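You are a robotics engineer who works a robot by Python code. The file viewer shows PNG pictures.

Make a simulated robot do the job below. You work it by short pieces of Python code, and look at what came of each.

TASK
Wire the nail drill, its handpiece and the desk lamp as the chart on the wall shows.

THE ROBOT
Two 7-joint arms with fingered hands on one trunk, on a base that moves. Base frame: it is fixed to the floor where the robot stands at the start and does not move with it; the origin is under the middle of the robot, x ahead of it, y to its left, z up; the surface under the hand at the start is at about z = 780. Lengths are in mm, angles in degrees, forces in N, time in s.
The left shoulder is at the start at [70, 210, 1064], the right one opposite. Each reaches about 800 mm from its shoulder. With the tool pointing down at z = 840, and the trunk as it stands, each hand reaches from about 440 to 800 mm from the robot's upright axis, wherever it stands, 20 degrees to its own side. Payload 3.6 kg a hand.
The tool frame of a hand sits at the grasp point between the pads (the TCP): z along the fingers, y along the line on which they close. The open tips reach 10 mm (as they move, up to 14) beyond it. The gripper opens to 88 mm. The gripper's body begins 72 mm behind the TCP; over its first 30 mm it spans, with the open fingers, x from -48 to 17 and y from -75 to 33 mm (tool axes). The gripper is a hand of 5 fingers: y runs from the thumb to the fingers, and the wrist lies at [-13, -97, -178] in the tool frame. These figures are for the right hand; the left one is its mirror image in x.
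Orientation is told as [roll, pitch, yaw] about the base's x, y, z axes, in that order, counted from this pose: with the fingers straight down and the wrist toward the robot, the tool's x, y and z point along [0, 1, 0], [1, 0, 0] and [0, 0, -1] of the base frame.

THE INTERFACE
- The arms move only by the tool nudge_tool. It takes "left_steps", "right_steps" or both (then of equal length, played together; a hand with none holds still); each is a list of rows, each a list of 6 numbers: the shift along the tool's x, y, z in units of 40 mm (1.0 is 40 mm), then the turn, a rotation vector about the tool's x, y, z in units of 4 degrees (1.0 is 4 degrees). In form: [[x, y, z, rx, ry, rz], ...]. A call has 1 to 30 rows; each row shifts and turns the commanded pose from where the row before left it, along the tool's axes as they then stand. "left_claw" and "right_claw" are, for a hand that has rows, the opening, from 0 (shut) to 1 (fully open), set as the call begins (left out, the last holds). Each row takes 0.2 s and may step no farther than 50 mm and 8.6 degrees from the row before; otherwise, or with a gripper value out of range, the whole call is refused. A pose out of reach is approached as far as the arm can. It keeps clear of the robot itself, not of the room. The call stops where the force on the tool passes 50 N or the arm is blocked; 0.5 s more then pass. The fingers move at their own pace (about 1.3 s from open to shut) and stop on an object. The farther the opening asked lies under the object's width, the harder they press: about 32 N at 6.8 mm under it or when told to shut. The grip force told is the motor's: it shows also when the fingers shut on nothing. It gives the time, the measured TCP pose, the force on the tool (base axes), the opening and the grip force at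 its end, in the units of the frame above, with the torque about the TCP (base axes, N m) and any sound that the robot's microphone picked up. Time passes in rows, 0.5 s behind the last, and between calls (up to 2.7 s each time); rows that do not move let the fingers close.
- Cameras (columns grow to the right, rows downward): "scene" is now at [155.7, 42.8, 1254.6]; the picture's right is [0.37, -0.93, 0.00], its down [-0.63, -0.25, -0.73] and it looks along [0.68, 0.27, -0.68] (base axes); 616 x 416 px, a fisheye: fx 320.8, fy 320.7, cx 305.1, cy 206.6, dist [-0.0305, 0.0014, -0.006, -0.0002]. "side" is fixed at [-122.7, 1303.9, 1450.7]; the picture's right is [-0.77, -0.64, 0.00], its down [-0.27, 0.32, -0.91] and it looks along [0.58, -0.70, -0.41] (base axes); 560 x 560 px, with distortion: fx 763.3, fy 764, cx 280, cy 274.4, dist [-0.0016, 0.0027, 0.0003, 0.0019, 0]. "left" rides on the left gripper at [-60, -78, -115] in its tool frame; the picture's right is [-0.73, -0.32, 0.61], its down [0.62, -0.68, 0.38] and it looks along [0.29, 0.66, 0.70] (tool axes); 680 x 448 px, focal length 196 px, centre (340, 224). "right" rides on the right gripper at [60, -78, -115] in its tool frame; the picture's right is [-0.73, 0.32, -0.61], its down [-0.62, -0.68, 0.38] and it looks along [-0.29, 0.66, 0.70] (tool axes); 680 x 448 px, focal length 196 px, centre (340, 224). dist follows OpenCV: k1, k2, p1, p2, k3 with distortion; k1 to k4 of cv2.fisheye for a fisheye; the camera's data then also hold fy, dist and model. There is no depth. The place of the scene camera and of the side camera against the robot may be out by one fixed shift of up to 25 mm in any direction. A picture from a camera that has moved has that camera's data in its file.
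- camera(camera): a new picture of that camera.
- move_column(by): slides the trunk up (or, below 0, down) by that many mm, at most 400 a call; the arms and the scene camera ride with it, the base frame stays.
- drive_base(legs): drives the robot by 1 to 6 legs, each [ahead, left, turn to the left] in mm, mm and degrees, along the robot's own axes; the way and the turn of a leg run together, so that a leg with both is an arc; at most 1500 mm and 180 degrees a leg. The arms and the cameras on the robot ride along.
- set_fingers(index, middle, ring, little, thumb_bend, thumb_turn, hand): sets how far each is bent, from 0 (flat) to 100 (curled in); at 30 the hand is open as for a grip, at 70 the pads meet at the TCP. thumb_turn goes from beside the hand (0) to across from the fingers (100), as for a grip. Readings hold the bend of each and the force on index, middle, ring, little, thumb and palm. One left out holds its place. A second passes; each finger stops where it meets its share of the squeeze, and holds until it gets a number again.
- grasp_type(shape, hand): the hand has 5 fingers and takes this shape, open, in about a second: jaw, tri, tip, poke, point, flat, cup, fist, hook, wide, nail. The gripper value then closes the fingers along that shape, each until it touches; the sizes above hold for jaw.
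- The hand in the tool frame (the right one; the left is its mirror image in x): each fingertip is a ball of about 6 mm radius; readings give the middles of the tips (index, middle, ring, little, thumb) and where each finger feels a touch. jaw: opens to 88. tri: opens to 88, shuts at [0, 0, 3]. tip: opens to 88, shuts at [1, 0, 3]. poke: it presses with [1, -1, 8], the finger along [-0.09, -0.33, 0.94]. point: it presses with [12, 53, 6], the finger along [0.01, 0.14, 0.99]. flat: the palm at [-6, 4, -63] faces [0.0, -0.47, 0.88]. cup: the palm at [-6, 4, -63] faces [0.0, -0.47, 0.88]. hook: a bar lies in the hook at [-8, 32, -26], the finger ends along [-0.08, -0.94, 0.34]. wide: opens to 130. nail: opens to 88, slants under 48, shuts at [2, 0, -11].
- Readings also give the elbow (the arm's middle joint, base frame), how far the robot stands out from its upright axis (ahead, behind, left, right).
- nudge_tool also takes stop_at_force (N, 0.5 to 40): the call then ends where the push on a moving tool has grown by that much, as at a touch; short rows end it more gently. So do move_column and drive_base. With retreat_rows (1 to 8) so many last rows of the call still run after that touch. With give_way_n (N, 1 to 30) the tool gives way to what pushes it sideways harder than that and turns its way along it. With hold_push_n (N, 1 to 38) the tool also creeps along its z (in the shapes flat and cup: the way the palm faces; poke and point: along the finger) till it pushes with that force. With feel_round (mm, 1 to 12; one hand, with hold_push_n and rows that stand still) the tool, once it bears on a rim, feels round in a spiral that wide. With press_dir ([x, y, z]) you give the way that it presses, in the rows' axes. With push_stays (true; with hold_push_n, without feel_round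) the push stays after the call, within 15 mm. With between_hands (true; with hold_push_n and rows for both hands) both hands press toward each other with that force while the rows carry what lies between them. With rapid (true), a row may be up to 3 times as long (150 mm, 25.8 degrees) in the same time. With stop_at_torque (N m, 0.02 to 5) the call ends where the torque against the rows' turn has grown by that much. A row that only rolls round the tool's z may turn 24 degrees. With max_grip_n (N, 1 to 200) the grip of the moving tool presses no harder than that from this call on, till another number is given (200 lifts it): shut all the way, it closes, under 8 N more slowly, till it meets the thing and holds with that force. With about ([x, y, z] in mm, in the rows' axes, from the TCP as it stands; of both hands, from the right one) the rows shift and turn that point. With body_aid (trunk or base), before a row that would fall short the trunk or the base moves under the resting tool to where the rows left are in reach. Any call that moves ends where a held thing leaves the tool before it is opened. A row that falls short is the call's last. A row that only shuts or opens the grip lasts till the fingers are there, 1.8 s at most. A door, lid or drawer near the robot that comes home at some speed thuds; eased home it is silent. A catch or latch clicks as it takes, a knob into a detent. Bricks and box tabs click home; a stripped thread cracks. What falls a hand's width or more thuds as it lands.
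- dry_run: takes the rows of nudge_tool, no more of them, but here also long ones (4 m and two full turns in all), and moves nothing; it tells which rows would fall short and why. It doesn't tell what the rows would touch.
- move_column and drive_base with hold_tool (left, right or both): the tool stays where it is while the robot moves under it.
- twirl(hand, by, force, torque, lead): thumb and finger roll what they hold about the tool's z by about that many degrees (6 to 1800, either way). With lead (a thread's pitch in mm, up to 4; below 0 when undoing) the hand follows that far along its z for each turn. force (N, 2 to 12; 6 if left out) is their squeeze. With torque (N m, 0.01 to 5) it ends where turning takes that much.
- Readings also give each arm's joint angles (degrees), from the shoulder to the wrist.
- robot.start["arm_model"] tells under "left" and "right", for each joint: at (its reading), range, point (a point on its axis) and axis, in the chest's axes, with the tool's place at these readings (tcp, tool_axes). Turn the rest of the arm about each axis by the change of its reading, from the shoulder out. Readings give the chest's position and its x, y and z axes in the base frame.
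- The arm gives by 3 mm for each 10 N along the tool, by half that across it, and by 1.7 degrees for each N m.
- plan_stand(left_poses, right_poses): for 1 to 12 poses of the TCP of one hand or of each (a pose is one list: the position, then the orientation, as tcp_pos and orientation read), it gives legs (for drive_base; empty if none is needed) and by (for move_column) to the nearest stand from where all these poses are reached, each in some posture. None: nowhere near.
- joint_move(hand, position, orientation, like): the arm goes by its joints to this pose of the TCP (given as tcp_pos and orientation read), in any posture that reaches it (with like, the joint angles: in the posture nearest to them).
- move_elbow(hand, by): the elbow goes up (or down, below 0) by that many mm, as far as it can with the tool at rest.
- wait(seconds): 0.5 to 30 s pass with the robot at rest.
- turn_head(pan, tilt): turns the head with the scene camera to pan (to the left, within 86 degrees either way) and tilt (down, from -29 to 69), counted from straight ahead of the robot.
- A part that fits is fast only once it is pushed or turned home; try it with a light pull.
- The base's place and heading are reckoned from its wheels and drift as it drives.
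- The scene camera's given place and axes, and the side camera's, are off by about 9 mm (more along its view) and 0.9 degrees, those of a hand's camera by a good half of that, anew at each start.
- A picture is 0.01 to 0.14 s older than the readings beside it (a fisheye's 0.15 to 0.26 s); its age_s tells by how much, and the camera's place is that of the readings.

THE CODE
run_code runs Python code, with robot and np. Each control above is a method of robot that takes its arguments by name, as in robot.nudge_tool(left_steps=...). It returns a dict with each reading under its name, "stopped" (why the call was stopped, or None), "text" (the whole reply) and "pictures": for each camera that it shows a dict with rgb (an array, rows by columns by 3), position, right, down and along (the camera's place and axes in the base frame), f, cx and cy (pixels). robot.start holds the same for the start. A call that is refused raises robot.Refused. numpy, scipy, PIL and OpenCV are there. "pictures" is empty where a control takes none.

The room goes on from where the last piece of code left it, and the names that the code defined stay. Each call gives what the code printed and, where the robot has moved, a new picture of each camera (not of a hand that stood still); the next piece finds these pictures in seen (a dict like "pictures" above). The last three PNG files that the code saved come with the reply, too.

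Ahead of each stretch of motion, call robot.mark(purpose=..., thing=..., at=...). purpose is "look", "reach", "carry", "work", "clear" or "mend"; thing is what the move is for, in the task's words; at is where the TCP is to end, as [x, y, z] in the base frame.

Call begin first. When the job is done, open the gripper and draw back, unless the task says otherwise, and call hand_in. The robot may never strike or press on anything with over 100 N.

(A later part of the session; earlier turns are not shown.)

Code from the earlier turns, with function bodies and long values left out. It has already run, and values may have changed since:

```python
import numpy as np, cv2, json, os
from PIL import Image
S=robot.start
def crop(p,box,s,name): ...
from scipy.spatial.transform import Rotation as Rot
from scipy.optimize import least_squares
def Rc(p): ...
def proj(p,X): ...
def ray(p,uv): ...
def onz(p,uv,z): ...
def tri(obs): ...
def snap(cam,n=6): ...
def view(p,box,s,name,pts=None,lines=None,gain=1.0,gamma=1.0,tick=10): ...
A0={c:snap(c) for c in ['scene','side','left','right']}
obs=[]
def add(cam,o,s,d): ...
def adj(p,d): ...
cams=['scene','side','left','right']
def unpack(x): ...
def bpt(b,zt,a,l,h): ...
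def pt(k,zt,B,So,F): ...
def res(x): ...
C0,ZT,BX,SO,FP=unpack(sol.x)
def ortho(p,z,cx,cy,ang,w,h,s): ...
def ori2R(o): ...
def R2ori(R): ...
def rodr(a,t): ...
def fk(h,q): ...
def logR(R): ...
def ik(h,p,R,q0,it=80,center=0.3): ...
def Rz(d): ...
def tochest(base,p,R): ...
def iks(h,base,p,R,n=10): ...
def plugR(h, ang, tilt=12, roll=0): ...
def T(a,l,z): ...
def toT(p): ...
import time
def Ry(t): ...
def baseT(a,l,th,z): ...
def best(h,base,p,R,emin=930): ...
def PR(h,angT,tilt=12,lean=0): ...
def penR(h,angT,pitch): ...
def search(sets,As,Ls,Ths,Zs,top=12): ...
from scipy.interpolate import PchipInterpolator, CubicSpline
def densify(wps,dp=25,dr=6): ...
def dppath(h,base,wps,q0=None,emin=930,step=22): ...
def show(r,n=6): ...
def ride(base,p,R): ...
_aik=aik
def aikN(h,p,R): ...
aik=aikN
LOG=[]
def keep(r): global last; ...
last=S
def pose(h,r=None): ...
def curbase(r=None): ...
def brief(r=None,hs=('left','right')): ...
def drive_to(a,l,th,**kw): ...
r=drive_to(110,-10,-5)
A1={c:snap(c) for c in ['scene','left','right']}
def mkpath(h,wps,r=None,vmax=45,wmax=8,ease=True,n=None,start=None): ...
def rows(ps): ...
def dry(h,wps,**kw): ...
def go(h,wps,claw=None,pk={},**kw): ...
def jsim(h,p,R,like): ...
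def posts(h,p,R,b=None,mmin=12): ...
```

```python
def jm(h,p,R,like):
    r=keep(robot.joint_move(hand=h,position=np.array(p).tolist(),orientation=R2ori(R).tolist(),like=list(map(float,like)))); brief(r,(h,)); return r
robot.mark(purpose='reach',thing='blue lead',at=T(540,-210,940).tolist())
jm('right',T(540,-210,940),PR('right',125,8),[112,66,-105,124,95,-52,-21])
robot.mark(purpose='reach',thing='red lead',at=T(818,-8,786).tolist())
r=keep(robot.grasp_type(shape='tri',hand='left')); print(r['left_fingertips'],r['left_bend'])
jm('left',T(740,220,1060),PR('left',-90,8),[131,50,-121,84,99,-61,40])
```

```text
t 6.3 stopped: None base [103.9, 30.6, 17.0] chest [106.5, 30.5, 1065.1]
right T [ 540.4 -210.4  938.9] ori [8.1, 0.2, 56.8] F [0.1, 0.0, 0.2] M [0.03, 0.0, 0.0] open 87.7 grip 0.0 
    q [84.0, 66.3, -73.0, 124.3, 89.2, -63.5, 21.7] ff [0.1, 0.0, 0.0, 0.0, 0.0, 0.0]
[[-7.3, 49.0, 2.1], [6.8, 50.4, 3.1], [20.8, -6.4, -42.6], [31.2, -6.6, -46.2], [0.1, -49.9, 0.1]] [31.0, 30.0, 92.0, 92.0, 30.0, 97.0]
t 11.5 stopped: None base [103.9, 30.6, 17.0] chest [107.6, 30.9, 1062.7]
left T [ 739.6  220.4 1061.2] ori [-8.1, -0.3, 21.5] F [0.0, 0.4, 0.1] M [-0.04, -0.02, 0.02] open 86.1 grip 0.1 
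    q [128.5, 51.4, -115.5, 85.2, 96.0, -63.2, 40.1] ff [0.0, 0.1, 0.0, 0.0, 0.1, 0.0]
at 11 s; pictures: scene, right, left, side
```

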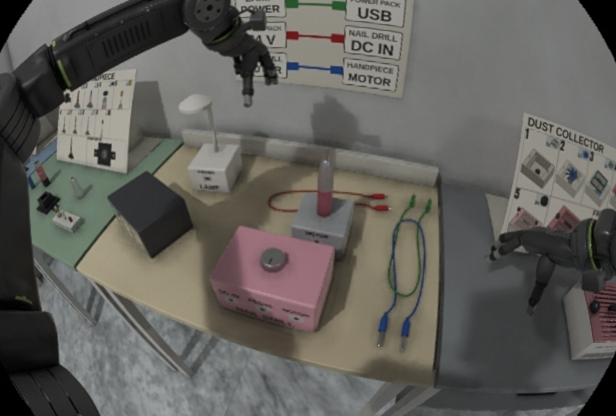

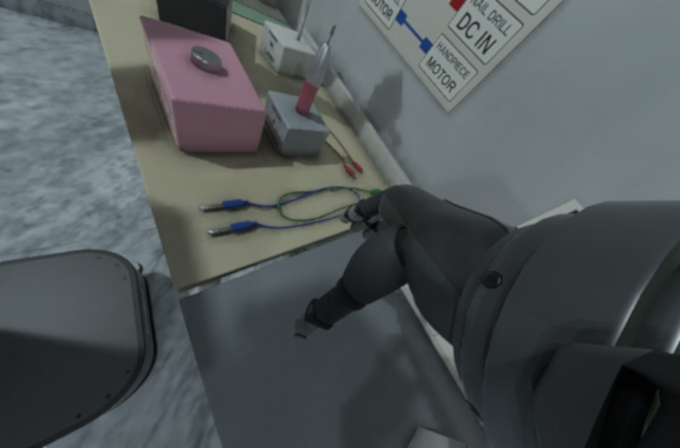

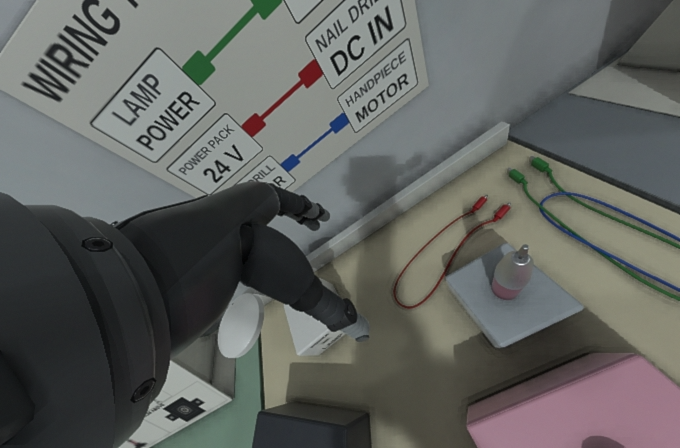

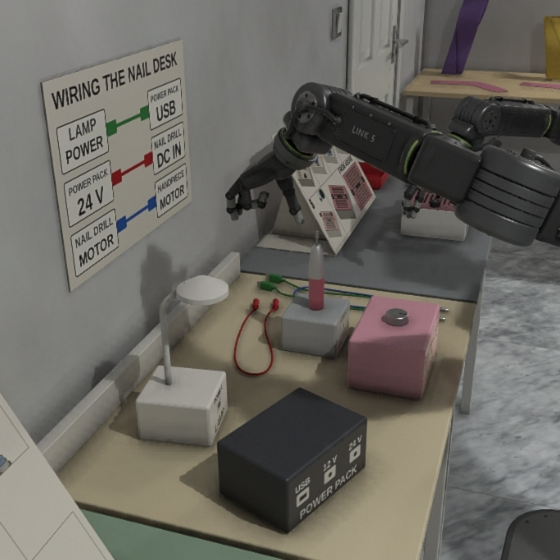

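```python
A2={c:snap(c) for c in ['scene','left','right','side']}
def chest(r=None):
    r=r or last; M=np.array(r['chest axes']).T; U,_,Vt=np.linalg.svd(M); return np.array(r['chest position']),U@Vt
def joints(h,r=None):
    r=r or last; c,M=chest(r); x,R,P,Ax=fk(h,r[h+'_joint angles']); return np.vstack([P,x])@M.T+c
J=joints('left'); print(toT(J).round())
sd=dict(C0['side']); sd['rgb']=A2['side']['rgb']
view(sd,(200,60,560,300),3.8,'a.png',lines=[proj(sd,J[3:])],pts=proj(sd,J[3:]),gain=2,gamma=.8,tick=20); print('mm/px side',np.linalg.norm(J[3:]-sd['position'],axis=1)/764)
view(A2['scene'],(0,0,300,160),4.5,'b.png',lines=[proj(A2['scene'],J[3:])],pts=proj(A2['scene'],J[3:]),gain=2,gamma=.8,tick=20); print('mm/px scene',np.linalg.norm(J[3:]-A2['scene']['position'],axis=1)/320)
d=np.abs(A2['side']['rgb'].astype(int)-A0['side']['rgb']).max(2); Image.fromarray(np.clip(d*5,0,255).astype(np.uint8)).save('c.png')
PEN=[T(705,95,z) for z in range(850,991,10)]
def segd(X,a,b):
    X=np.array(X); t=np.clip((X-a)@(b-a)/((b-a)@(b-a)),0,1); return np.linalg.norm(X-a-t[:,None]*(b-a),axis=1).min()
def clr(h,b,p,R,obj=PEN):
    o=aik(h,*tochest(b,p,R))
    if o is None: return None
    q,mg,E=o; out=[]
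    for i in np.where((mg>15)&(np.abs(q[:,4])<120)&(q[:,5]<0))[0][::3]:
        P=fk(h,q[i])[2]@Rz(b[2]).T+[b[0],b[1],b[3]]; out.append((int(P[3][2]),int(mg[i]),int(segd(obj,P[4],P[5]))))
    return sorted(out)
for l in(-10,-80,-140):
  for z in(1063,1130):
    for d_,tl in((-90,8),(-90,3),(-78,6),(-68,6)):
        print(l,z,d_,tl,clr('left',baseT(110,l,-5,z),T(818,-9,786),PR('left',d_,tl)))
```

```text
[[ 190.  123. 1063.]
 [ 196.  191. 1063.]
 [ 247.  259. 1099.]
 [ 388.  399. 1186.]
 [ 478.  369. 1209.]
 [ 639.  257. 1235.]
 [ 672.  250. 1192.]
 [ 737.  219. 1061.]]
mm/px side [1.18 1.21 1.38 1.42 1.53]
mm/px scene [1.27 1.29 1.38 1.47 1.71]
-10 1063 -90 8 [(935, 15, 43), (957, 19, 38), (983, 24, 35), (1011, 28, 34), (1039, 28, 34), (1064, 24, 36)]
-10 1063 -90 3 [(954, 15, 51), (977, 19, 47), (1003, 24, 45), (1030, 26, 44), (1055, 26, 46), (1077, 15, 50)]
-10 1063 -78 6 [(977, 15, 57), (1003, 19, 54), (1029, 25, 54), (1054, 26, 56), (1077, 15, 60)]
-10 1063 -68 6 [(1011, 16, 66), (1036, 21, 67), (1058, 22, 70)]
-10 1130 -90 8 [(962, 15, 57), (967, 18, 53), (977, 18, 48), (991, 18, 44), (1009, 18, 41), (1029, 18, 39), (1051, 18, 38), (1071, 18, 39), (1090, 18, 41)]
-10 1130 -90 3 [(971, 15, 69), (976, 16, 64), (987, 16, 59), (1002, 16, 55), (1019, 16, 52), (1038, 16, 50), (1058, 16, 50), (1076, 16, 51)]
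-10 1130 -78 6 [(972, 15, 78), (979, 16, 73), (991, 16, 69), (1007, 16, 64), (1025, 16, 61), (1044, 16, 60), (1063, 16, 60), (1081, 16, 62)]
-10 1130 -68 6 []
-80 1063 -90 8 [(930, 15, 45), (958, 20, 41), (989, 26, 38), (1022, 33, 37), (1054, 34, 38), (1083, 18, 40)]
-80 1063 -90 3 [(950, 15, 53), (980, 21, 49), (1012, 27, 47), (1044, 33, 48), (1074, 24, 50)]
-80 1063 -78 6 [(969, 15, 60), (1000, 20, 57), (1033, 26, 56), (1064, 29, 58)]
-80 1063 -68 6 [(1011, 16, 68), (1043, 22, 68), (1072, 24, 72)]
-80 1130 -90 8 [(940, 17, 63), (941, 19, 60), (949, 20, 55), (964, 23, 50), (984, 26, 46), (1008, 28, 43), (1034, 28, 41), (1061, 28, 40), (1087, 28, 41)]
-80 1130 -90 3 [(944, 15, 78), (945, 18, 73), (953, 18, 68), (967, 20, 63), (987, 23, 58), (1010, 27, 54), (1036, 27, 52), (1062, 27, 51), (1087, 27, 52)]
-80 1130 -78 6 [(941, 17, 88), (945, 16, 83), (955, 16, 77), (971, 18, 72), (993, 21, 67), (1017, 25, 63), (1044, 27, 61), (1071, 27, 61), (1095, 23, 63)]
-80 1130 -68 6 [(946, 15, 104), (1003, 17, 78), (1027, 20, 75), (1052, 25, 73), (1077, 25, 74), (1100, 18, 79)]
-140 1063 -90 8 [(925, 16, 49), (955, 21, 45), (988, 28, 43), (1022, 35, 42), (1056, 33, 42), (1087, 17, 45)]
-140 1063 -90 3 [(936, 15, 60), (967, 20, 55), (1001, 26, 53), (1035, 33, 52), (1068, 28, 54)]
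-140 1063 -78 6 [(965, 16, 65), (1000, 22, 62), (1035, 29, 61), (1068, 28, 63)]
-140 1063 -68 6 [(1000, 16, 74), (1034, 22, 73), (1068, 28, 75)]
-140 1130 -90 8 [(932, 17, 65), (935, 17, 67), (935, 18, 62), (947, 20, 57), (964, 24, 53), (987, 28, 49), (1014, 31, 46), (1043, 31, 45), (1072, 31, 44), (1099, 23, 46)]
-140 1130 -90 3 [(933, 16, 80), (937, 15, 82), (937, 17, 76), (948, 18, 71), (966, 21, 66), (989, 25, 61), (1016, 30, 58), (1045, 31, 56), (1073, 31, 55), (1100, 23, 57)]
-140 1130 -78 6 [(930, 15, 90), (931, 16, 93), (937, 15, 85), (950, 17, 80), (971, 19, 75), (996, 23, 70), (1024, 27, 67), (1054, 32, 65), (1083, 32, 65), (1109, 18, 69)]
-140 1130 -68 6 [(933, 15, 110), (988, 16, 85), (1015, 20, 80), (1044, 25, 78), (1073, 31, 77), (1100, 23, 81)]
at 11 s; pictures: a.png, b.png, c.png
```

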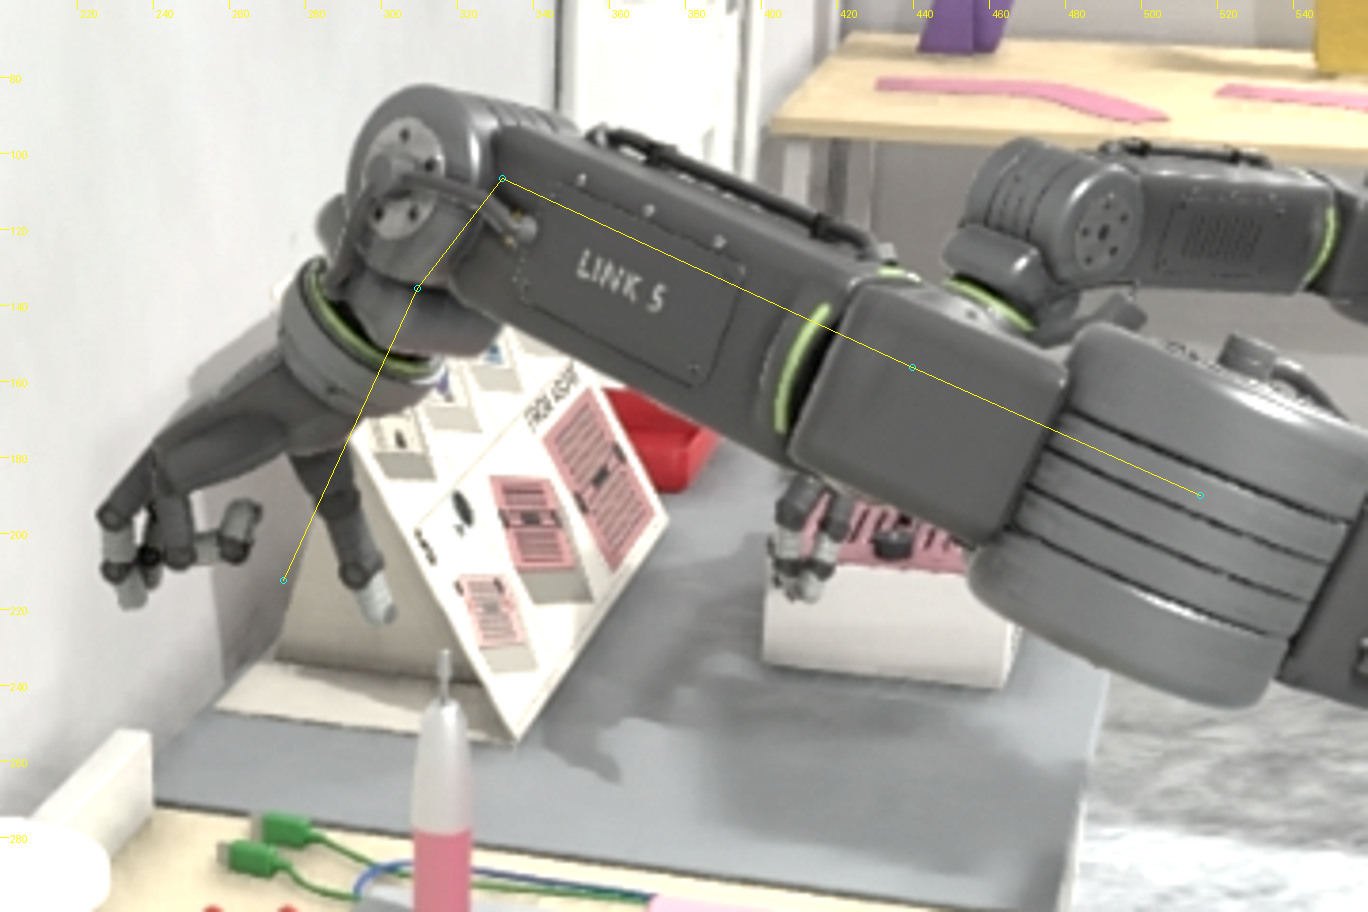

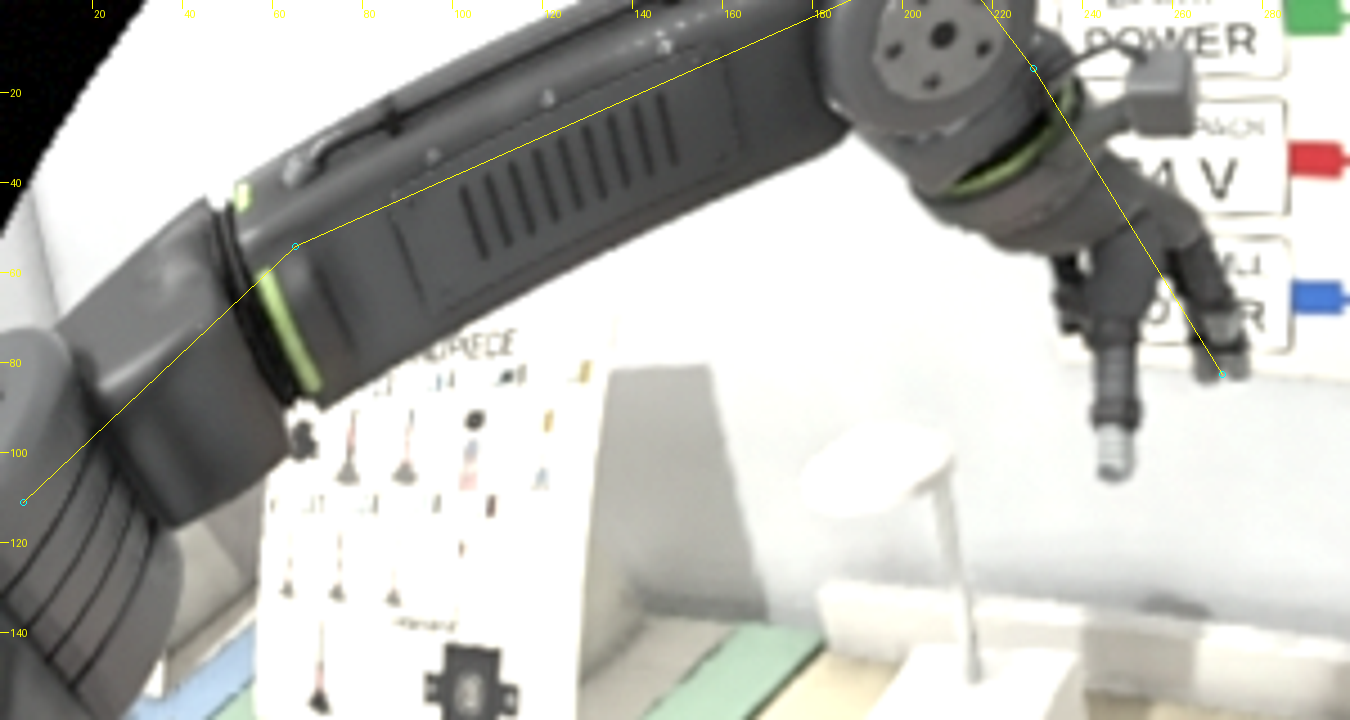

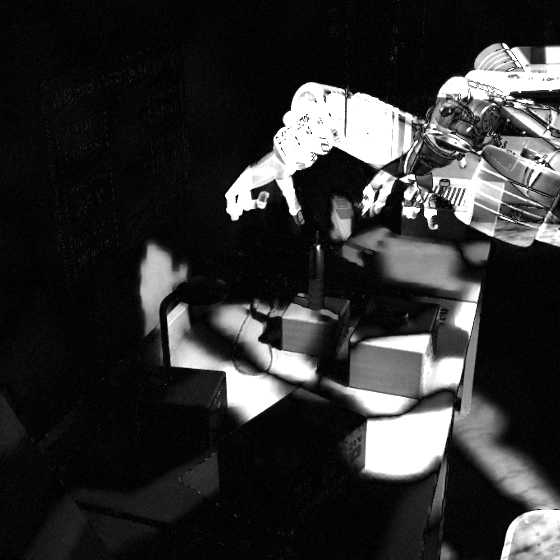

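```python
view(A2['left'],(380,140,680,448),4.4,'a.png',gain=1.4)
view(A2['right'],(130,0,400,250),5,'b.png',gain=1.6)
view(A1['right'],(0,0,240,340),4,'c.png',gain=1.7)
```

```text
at 11 s; pictures: a.png, b.png, c.png
```

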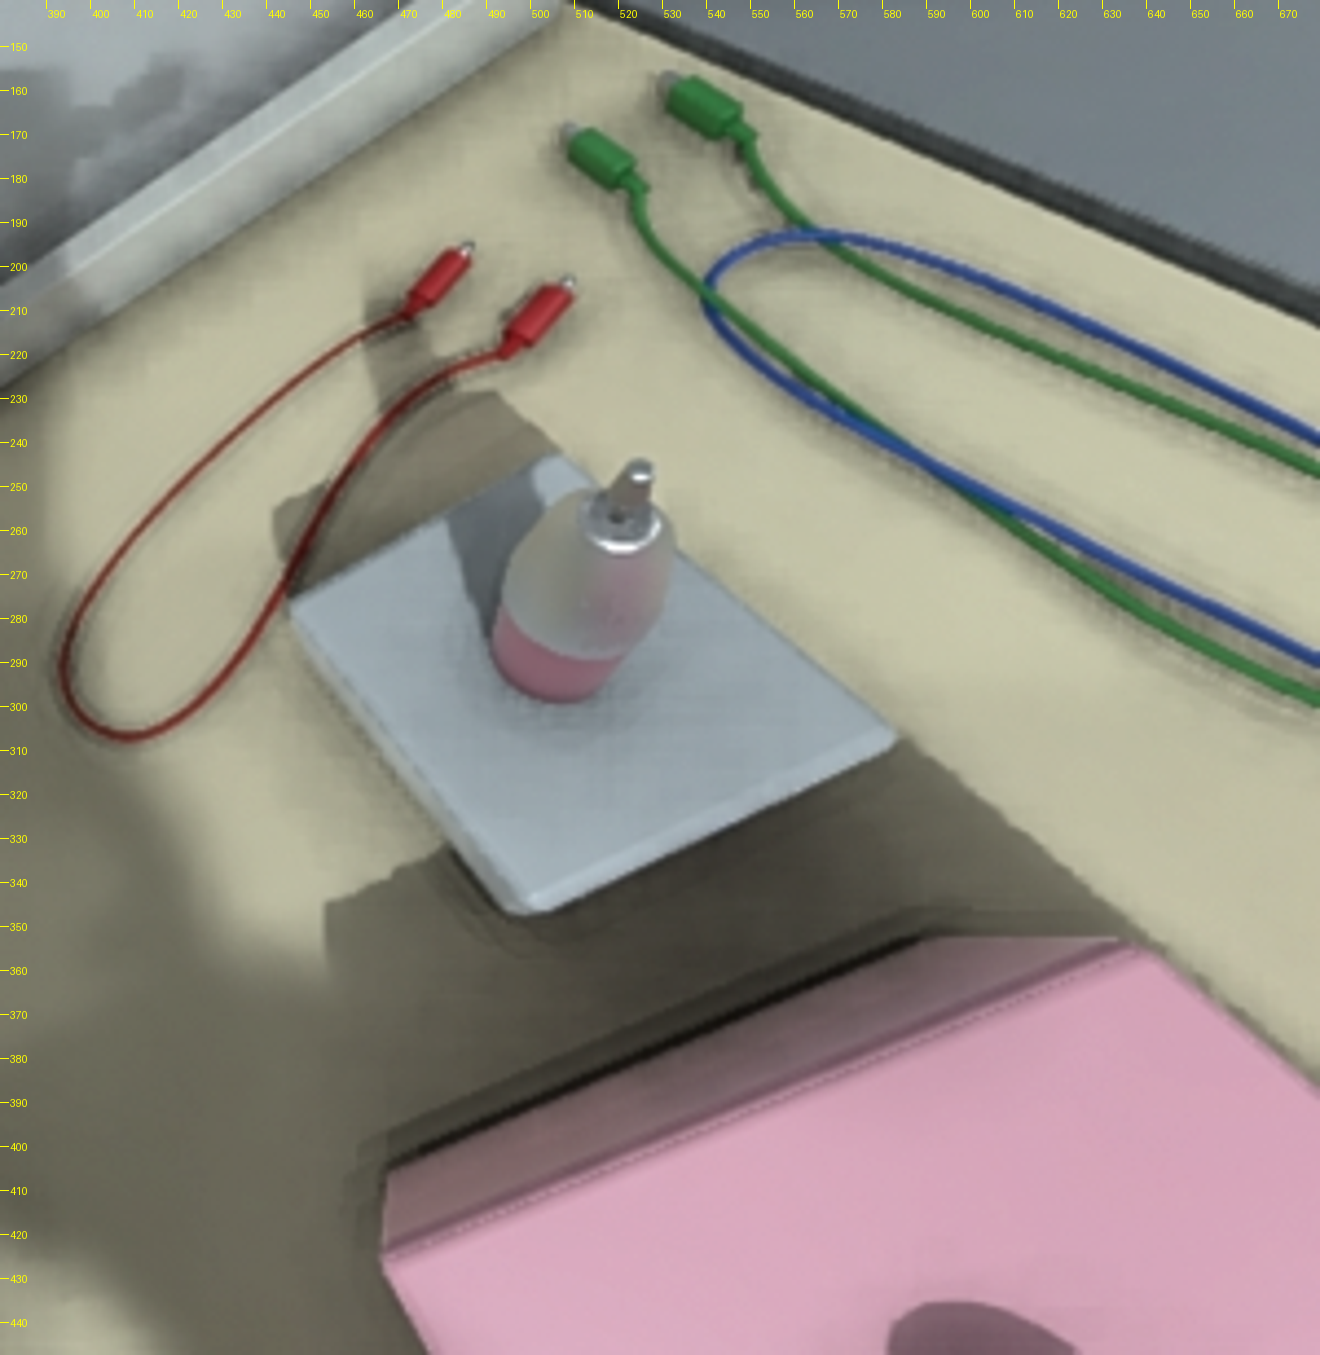

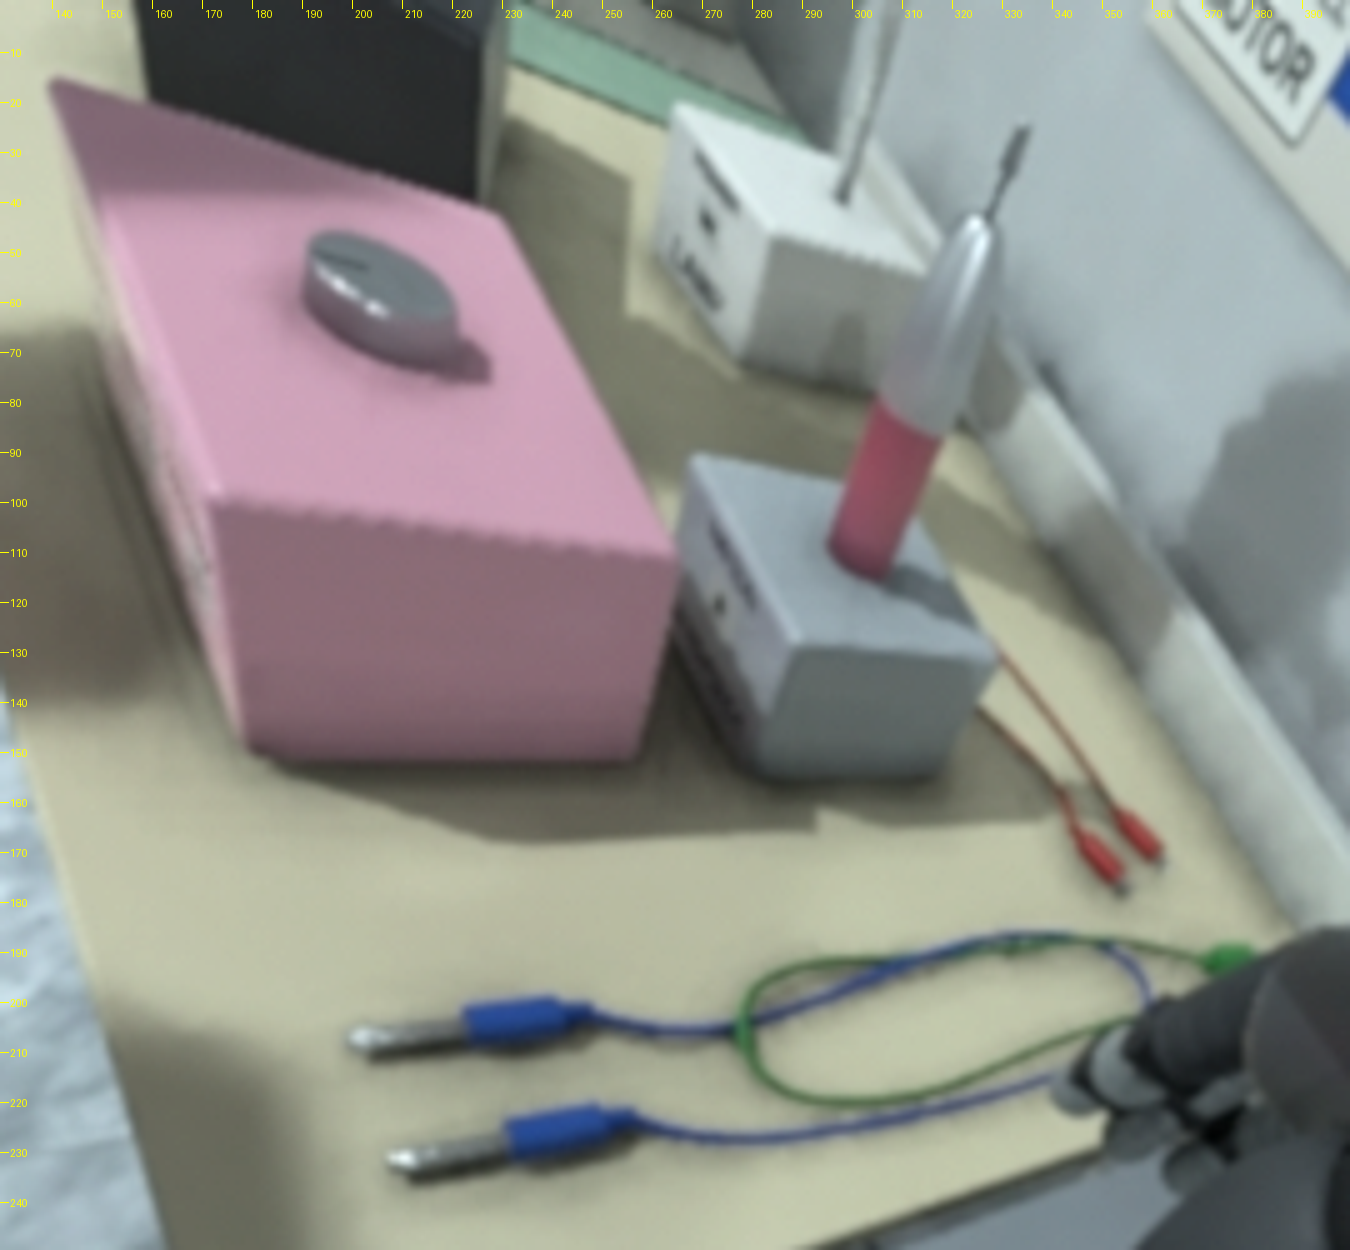

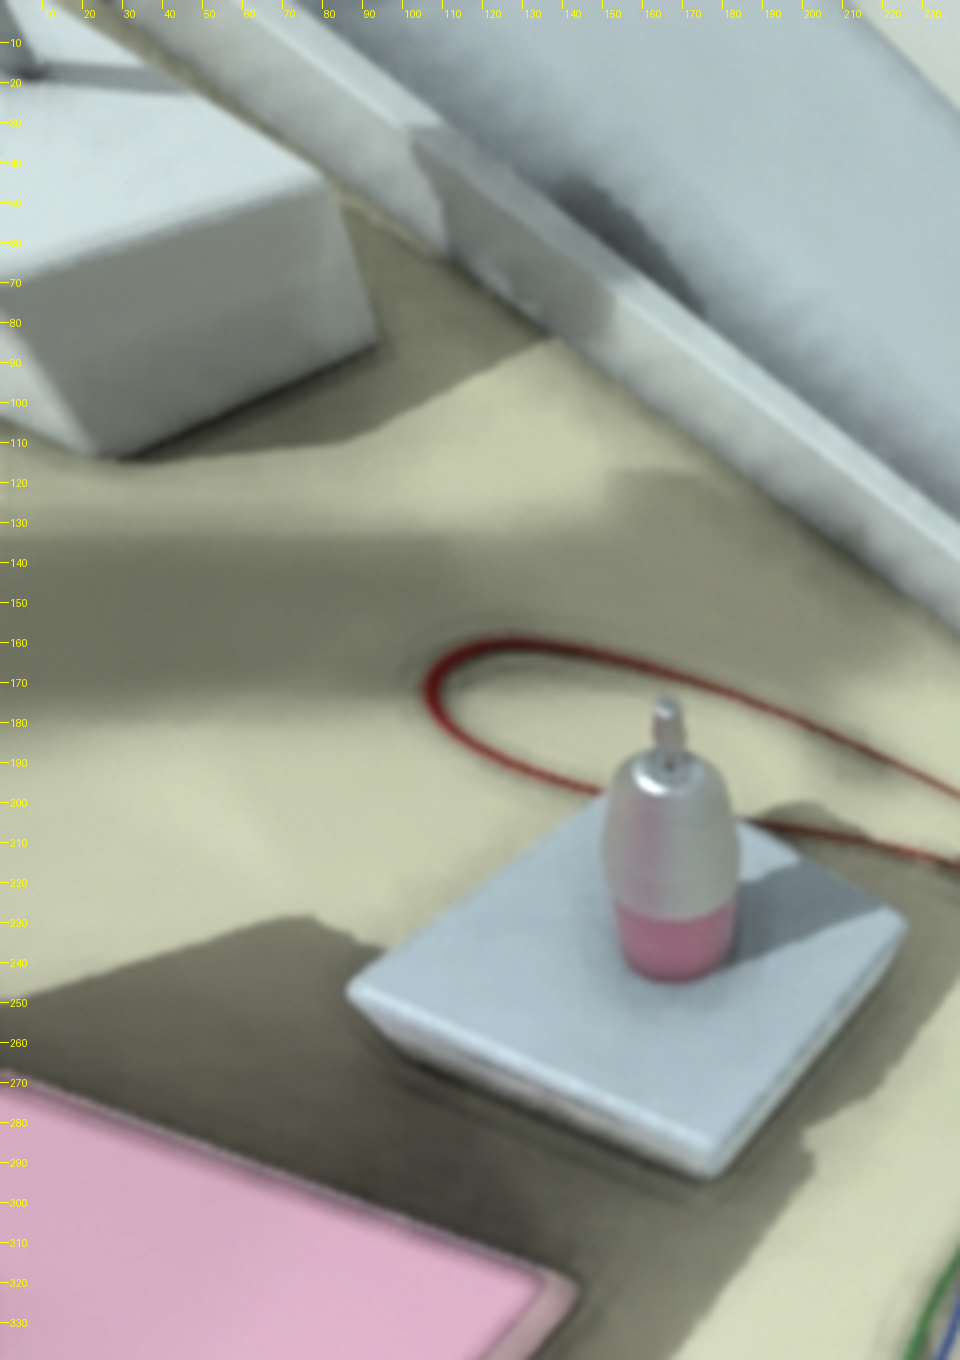

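```python
view(A1['left'],(290,60,680,380),3.6,'a.png',gain=1.4)
view(A2['scene'],(180,130,450,360),5.2,'b.png',gain=1.5)
view(A2['left'],(440,145,570,240),10,'c.png',gain=1.4)
```

```text
at 11 s; pictures: a.png, b.png, c.png
```

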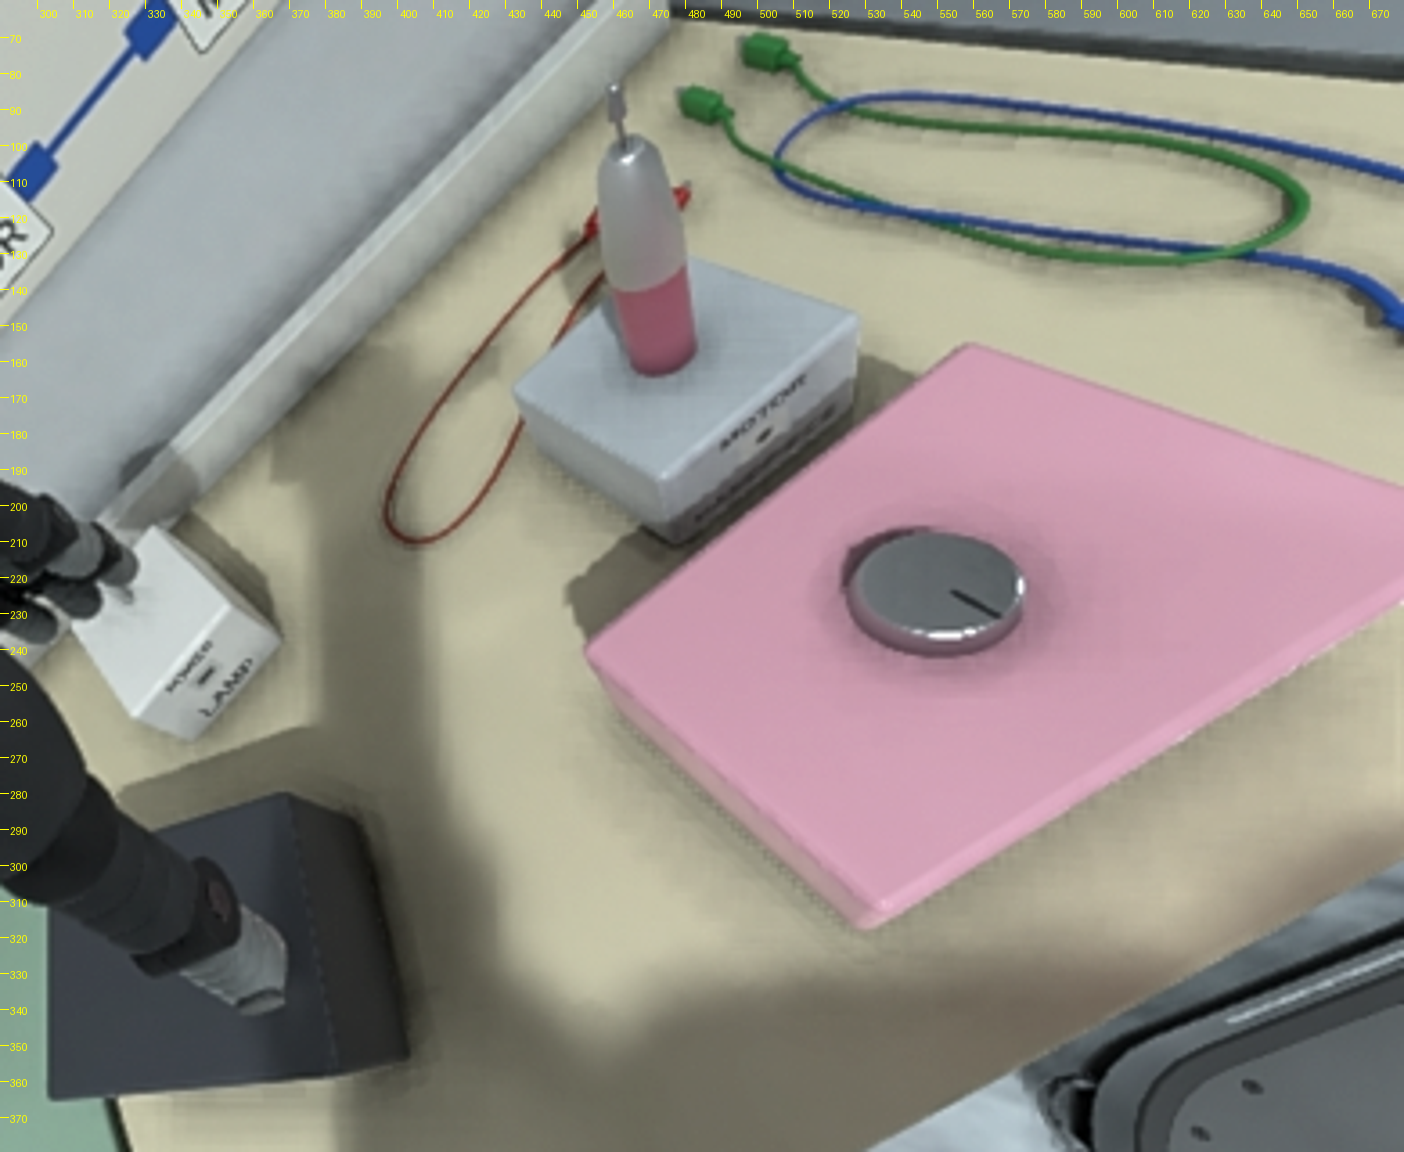

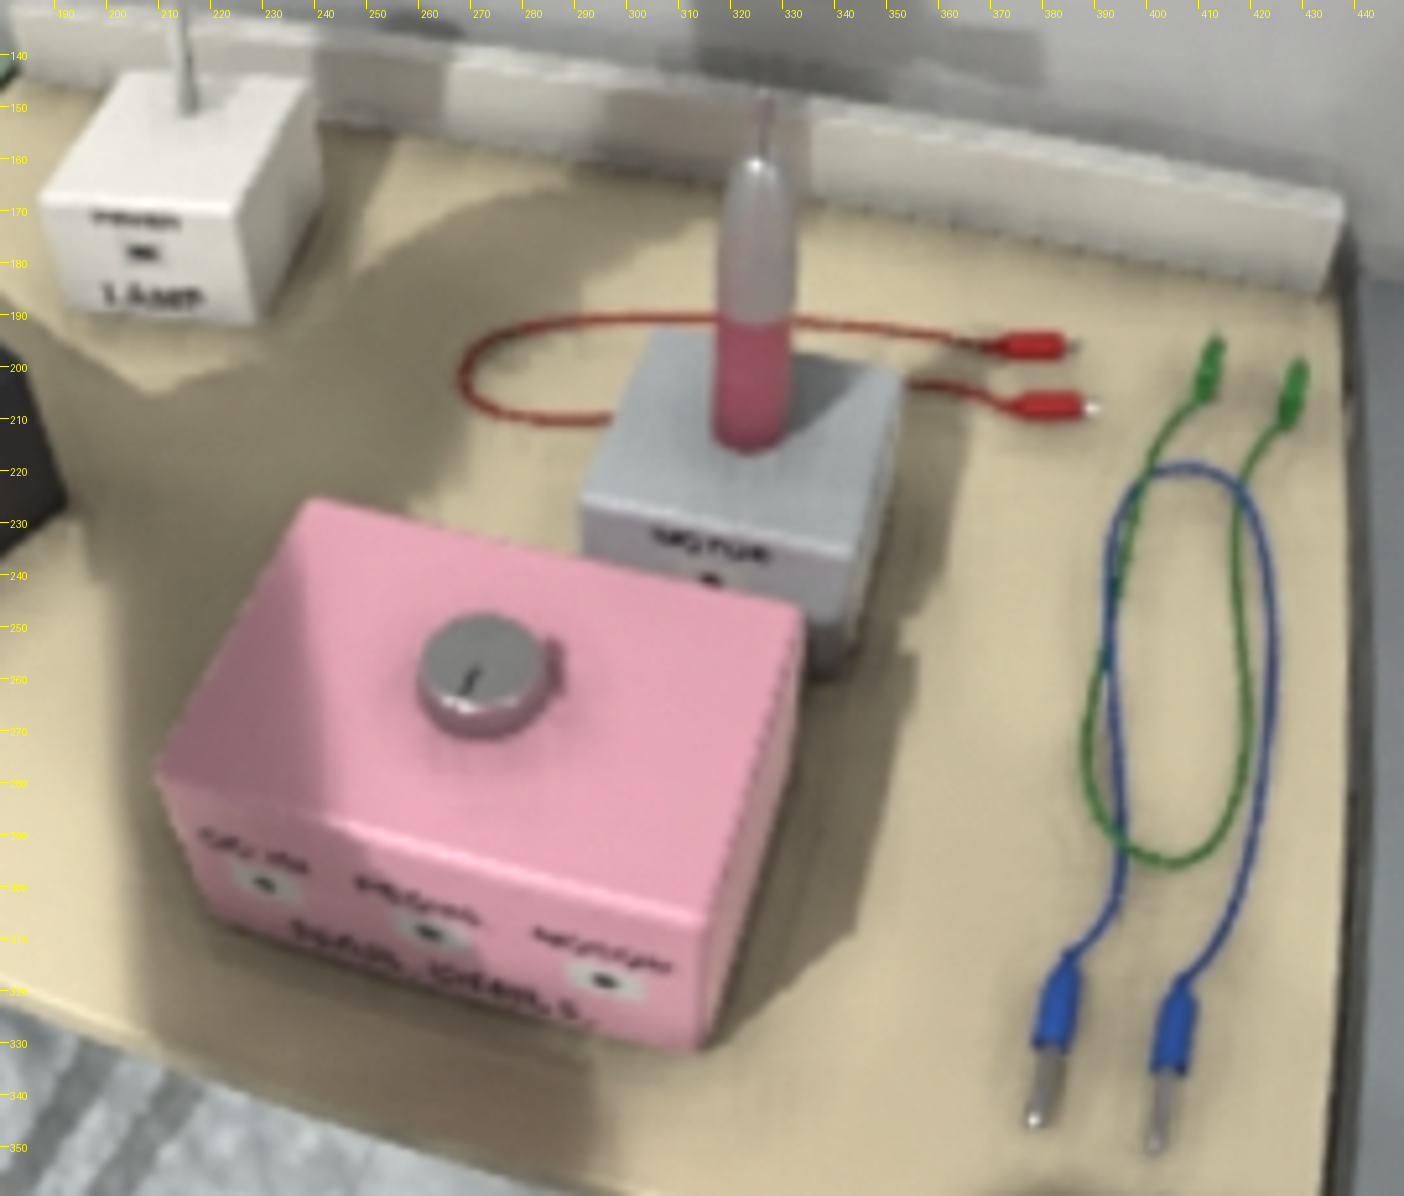

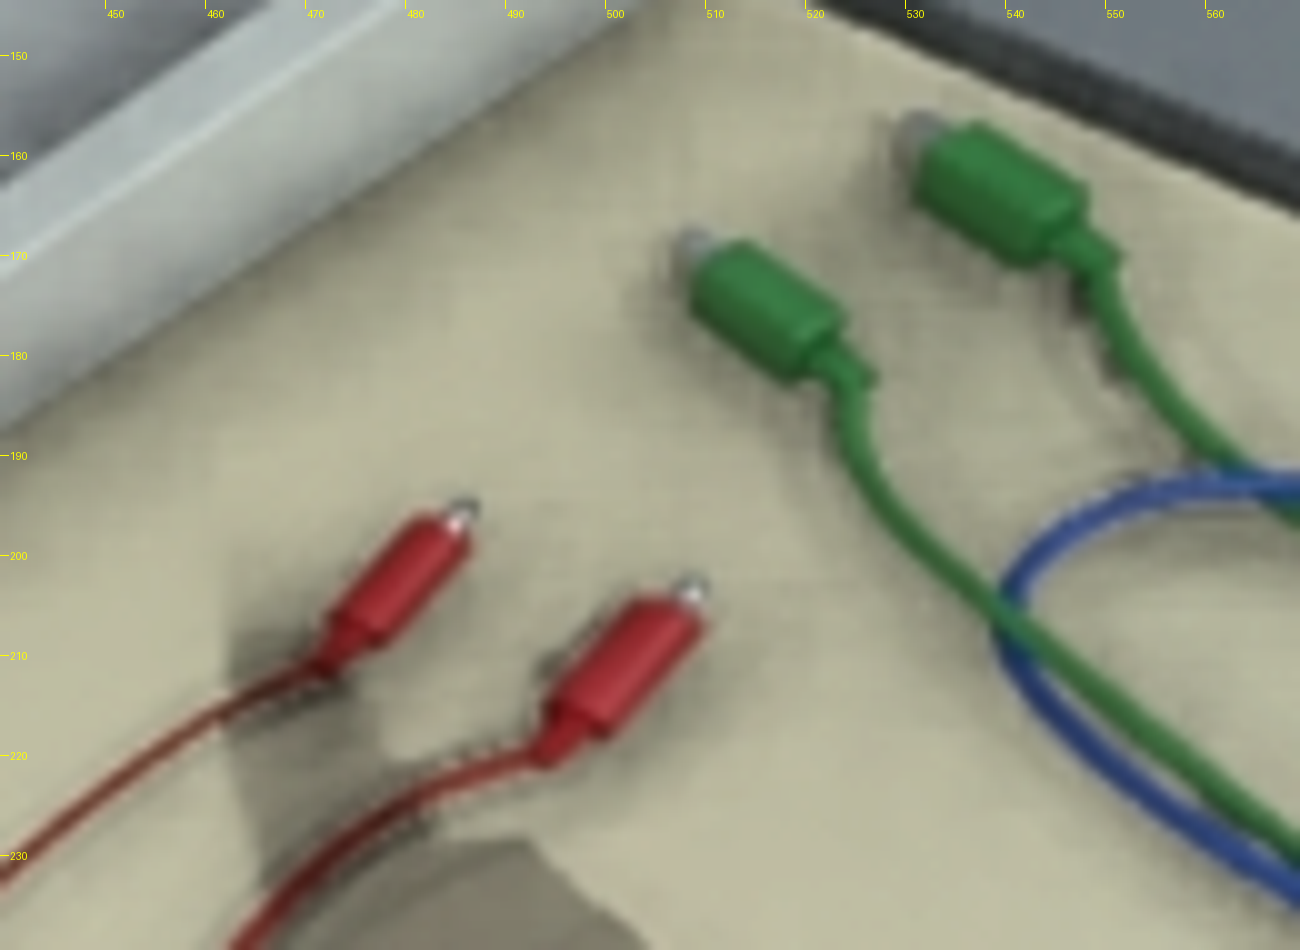

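```python
IM={}; OB=[]
def reg(name,p,cam,ep): IM[name]=dict(p=p,cam=cam,ep=ep)
def ob(name,o,s,d):
    for k,(x,y) in d.items(): OB.append((name,k,np.array([o[0]+x/s-.5,o[1]+y/s-.5])))
for c in cams: reg('0'+c,A0[c],c,0)
for c,k,uv in obs: OB.append(('0'+c,k,uv))
reg('1left',A1['left'],'left',1);reg('1right',A1['right'],'right',1)
for c in('left','right','scene'): reg('2'+c,A2[c],c,1)
ob('2left',(380,140),4.4,{'G.BLT':(288,602),'G.BRT':(557,452),'G.FRT':(900,738),'G.FLT':(522,918),'pen':(641,468),'P.BLT':(380,1262),'P.BRT':(1145,947),'P.BLB':(388,1168),'P.BRB':(930,933)})
ob('2left',(440,145),10,{'gL':(768,312),'gR':(1000,195),'rF':(400,580),'rN':(626,668)})
ob('2right',(130,0),5,{'P.FLT':(48,78),'P.BLT':(502,213),'P.BRT':(680,552),'P.FRT':(212,497),'P.FRB':(248,757),'P.BRB':(638,762),'G.FLT':(694,455),'G.FRT':(795,645),'G.BRT':(1000,655),'G.BRB':(940,778),'G.FRB':(757,778),'G.s.mot':(720,606),'pen':(1023,130),'L.FLT':(677,102),'L.FRT':(772,235),'L.FRB':(738,368),'L.s.pow':(709,223),'rF':(1139,838),'rN':(1101,861),'gL':(1232,958),'bLt':(350,1042),'bLf':(467,1028),'bLr':(560,1015),'bRt':(390,1163),'bRf':(508,1140),'bRr':(603,1122)})
ob('1right',(0,0),4,{'G.FLT':(343,990),'G.FRT':(712,1172),'G.BRT':(910,922),'pen':(668,706),'P.BRT':(550,1272),'L.BRT':(330,178),'L.BRB':(380,342),'L.FRB':(100,462)})
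ob('1right',(160,200),5.5,{'rF':(617,96),'rN':(600,184),'gL':(790,190),'gR':(860,250),'bLf':(78,1296),'bLr':(170,1140),'bRf':(250,1335),'bRr':(327,1186)})
ob('1left',(290,60),3.6,{'G.BLT':(512,390),'G.FLT':(663,482),'G.FRT':(862,315),'G.FLB':(675,547),'G.s.mot':(765,436),'pen':(615,87),'P.BLT':(583,650),'P.BRT':(968,342),'P.FLT':(872,922),'L.BRT':(155,525),'L.FLT':(130,715),'L.FLB':(192,742),'L.FRB':(284,642),'L.s.pow':(206,676),'K.BRT':(288,792),'K.BRB':(358,818),'K.FRB':(411,1058),'K.FLT':(47,1100),'gL':(702,104),'gR':(766,52)})
ob('2scene',(180,130),5.2,{'P.BLT':(310,496),'P.BRT':(805,607),'P.FLT':(155,772),'P.FRT':(710,915),'P.FRB':(702,1053),'P.FLB':(215,920),'P.s.dc':(264,884),'P.s.ped':(429,932),'P.s.mot':(605,981),'G.BLT':(657,326),'G.BRT':(905,372),'G.FLT':(580,497),'G.FRT':(853,550),'G.s.mot':(710,580),'L.FLT':(40,200),'L.FRT':(235,212),'L.BRT':(312,80),'L.BLT':(128,72),'L.FRB':(255,325),'L.s.pow':(143,252),'rF':(1034,347),'rN':(1052,407),'gL':(1211,370),'gR':(1294,392),'bLt':(1034,1128),'bLf':(1050,1048),'bLr':(1064,980),'bRt':(1155,1152),'bRf':(1168,1072),'bRr':(1178,995)})
def camfix(p,cam,d,e=None,dp=None):
    # d: mount offset (camera axes; side: base axes); e: planar shift of that epoch's odometry frame
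    q=dict(p); M=Rc(p).T
    if dp is not None: d=d+dp
    if cam=='side': pos=p['position']+d[:3]; M=Rot.from_rotvec(np.radians(d[3:])).as_matrix()@M
    else:
        pos=p['position']+M@d[:3]; M=M@Rot.from_rotvec(np.radians(d[3:])).as_matrix()
        if e is not None: Q=Rz(e[2]); pos=Q@pos+[e[0],e[1],0]; M=Q@M
    q['position']=pos; q['right'],q['down'],q['along']=M.T; return q
ST=dict(cal={c:np.zeros(6) for c in cams},ep={0:np.zeros(3)},zt=np.array([ZT]),box={k:v.copy() for k,v in BX.items()},so={k:v.copy() for k,v in SO.items()},fp={k:v.copy() for k,v in FP.items()},dp={})
CUR=1; PRI=[]
def camof(n,st=None):
    st=st or ST; m=IM[n]; return camfix(m['p'],m['cam'],st['cal'][m['cam']],st['ep'].get(m['ep']),st['dp'].get(n))
def ptof(k,st=None):
    st=st or ST; return pt(k,st['zt'][0],st['box'],st['so'],st['fp'])
def BA(verbose=True):
    for n,m in IM.items():
        if m['cam']!='side': ST['dp'].setdefault(n,np.zeros(6))
    for n,k,uv in OB:
        if '.' not in k and k not in ST['fp']:
            o=[(camof(n2),uv2) for n2,k2,uv2 in OB if k2==k]
            ST['fp'][k]=tri(o)[0] if len(o)>1 else onz(o[0][0],o[0][1],783)[0]
    keys=[(g,k) for g in('cal','ep','box','so','fp','dp') for k in ST[g]]; sizes=[len(ST[g][k]) for g,k in keys]
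    def un(x):
        st={g:{} for g in ST}; st['zt']=x[:1]; o=1
        for (g,k),s in zip(keys,sizes): st[g][k]=x[o:o+s]; o+=s
        return st
    by={n:[(k,uv) for n2,k,uv in OB if n2==n] for n in IM}; by={n:v for n,v in by.items() if v}
    allk={k for _,k,_ in OB}
    def rs(x):
        st=un(x); P={k:ptof(k,st) for k in allk}; r=[]
        for n,v in by.items():
            c=camof(n,st); X=np.array([P[k] for k,_ in v]); mmpx=np.linalg.norm(X-c['position'],axis=1)/c['f']
            sg=np.array([np.hypot(.5,1.2/m) if (len(k)==5 and k[1]=='.') else np.hypot(.3,.3/m) for (k,_),m in zip(v,mmpx)])
            r.append(((proj(c,X)-np.array([uv for _,uv in v]))/sg[:,None]).ravel())
        for c in cams: r.append(st['cal'][c]/([3,3,3,.35,.35,.35] if c in('left','right') else [12,12,12,.6,.6,.6]))
        for n in st['dp']: r.append(st['dp'][n]/[.7,.7,.7,.12,.12,.12])
        for e in st['ep']: r.append(st['ep'][e]/[20,20,2])
        r.append((st['zt']-780)/10)
        for f in PRI: r.append(np.atleast_1d(f(st)))
        return np.concatenate(r)
    x=np.r_[ST['zt'],np.concatenate([ST[g][k] for g,k in keys])]
    s=least_squares(rs,x,loss='soft_l1',max_nfev=25); ST.update(un(s.x))
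    if verbose:
        print('rms',np.sqrt(np.mean(s.fun**2)).round(2),'zt',ST['zt'])
        for g in('cal','ep'): [print(g,k,v) for k,v in ST[g].items()]
        for k,v in ST['box'].items(): print(k,toT([v[0],v[1],0])[:2],round(v[2]-21.8,1),v[3:])
        for k in list(ST['so'])+list(ST['fp']): print(k,toT(ptof(k)),end='; ')
def fix(p,cam): return camfix(p,cam,ST['cal'][cam])
t=time.time(); BA(); print(time.time()-t)
c=camof('2left'); f=lambda x,y:[440+x/10-.5,145+y/10-.5]
print(toT(onz(c,[f(700,580),f(674,610),f(577,718),f(540,757),f(640,600),f(708,628),f(470,505),f(445,530),f(355,628)],ST['fp']['rN'][2])))
```

```text
rms 0.94 zt [776.22]
cal scene [ 5.42 -5.65  2.56  0.65  1.    0.5 ]
cal side [ 1.98  1.12  1.59  0.4  -0.74  0.4 ]
cal left [ 4.42  2.58  1.67  0.68  0.38 -0.28]
cal right [ 3.06 -2.78 -3.79  0.14 -0.11  0.22]
ep 0 [0.59 0.52 0.21]
P [553.44 140.27] -0.1 [117.52 167.47  87.07]
G [703.51  95.57] -0.2 [98.34 97.43 67.53]
L [823.5  395.74] 7.8 [108.53  96.85  67.3 ]
K [627.36 467.75] -22.0 [117.44 167.27  80.36]
G.s.mot [654.34  95.85 817.32]; K.s.12 [572.33 488.29 812.58]; K.s.24 [551.6  436.94 812.97]; K.s.usb [593.16 539.9  812.77]; L.s.pow [769.71 388.65 817.21]; P.s.dc [494.82 197.36 812.98]; P.s.mot [494.55  86.43 812.78]; P.s.ped [494.69 141.97 813.38]; bLf [521.58 -50.95 781.18]; bLr [547.69 -51.4  781.31]; bLt [492.45 -49.73 781.89]; bRf [520.47 -89.98 781.46]; bRr [546.4  -90.5  782.25]; bRt [491.21 -88.97 782.08]; gL [861.27 -82.67 786.84]; gR [ 856.25 -122.5   786.72]; pen [702.8   95.96 988.96]; rF [854.86  -2.52 784.2 ]; rN [817.26 -14.32 784.24]; 15.708486795425415
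[[824.15 -34.7  784.24]
 [821.89 -27.61 784.24]
 [814.1   -1.82 784.24]
 [811.47   7.69 784.24]
 [826.81 -25.65 784.24]
 [815.82 -28.36 784.24]
 [861.03 -22.24 784.24]
 [859.36 -15.53 784.24]
 [851.89   9.87 784.24]]
at 11 s; pictures: none, as the robot has not moved
```

```python
Rr=PR('left',-70,7)
print(clr('left',curbase(),T(817.3,-12.9,786),Rr))
w=[(T(805,90,1030),PR('left',-80,7)),(T(817,-10,930),Rr),(T(817.3,-12.9,840),Rr)]
r=dry('left',w+[(T(817.3,-12.9,784),Rr)])
if 'would fall short' not in r['text']:
    robot.mark(purpose='reach',thing='red lead',at=T(817.3,-12.9,785).tolist())
    r=go('left',w,claw=0.36); print(r['left_fingertips'],toT(r['left_elbow'])); J=joints('left'); print('pen',segd(PEN,J[4],J[5]))
```

```text
[(1002, 15, 65), (1028, 21, 65), (1053, 24, 67), (1074, 16, 72)]
12 rows: every row is in reach
left fingertips at the last pose, as now bent (base frame): [[805.0, 320.0, 781.0], [796.0, 330.0, 778.0], [742.0, 308.0, 826.0], [734.0, 315.0, 830.0], [727.0, 258.0, 781.0]]
t 15.1 stopped: None base [103.9, 30.6, 17.0] chest [108.8, 30.3, 1061.5]
left T [817.3 -12.3 838.8] ori [-6.7, 0.3, 42.2] F [-0.2, 0.3, -0.5] M [0.01, 0.0, 0.02] open 32.6 grip 0.0 
    q [98.3, 6.6, -119.1, 55.1, 75.7, -57.4, 86.9] ff [0.1, 0.1, 0.0, 0.0, 0.0, 0.0]
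[[-6.3, 21.0, 3.1], [6.9, 21.7, 2.9], [20.6, -5.7, -46.3], [30.1, -6.7, -51.7], [0.3, -21.4, 1.9]] [ 499.74  175.03 1091.  ]
pen 85.12506054986659
at 15 s; pictures: scene, left, side
```

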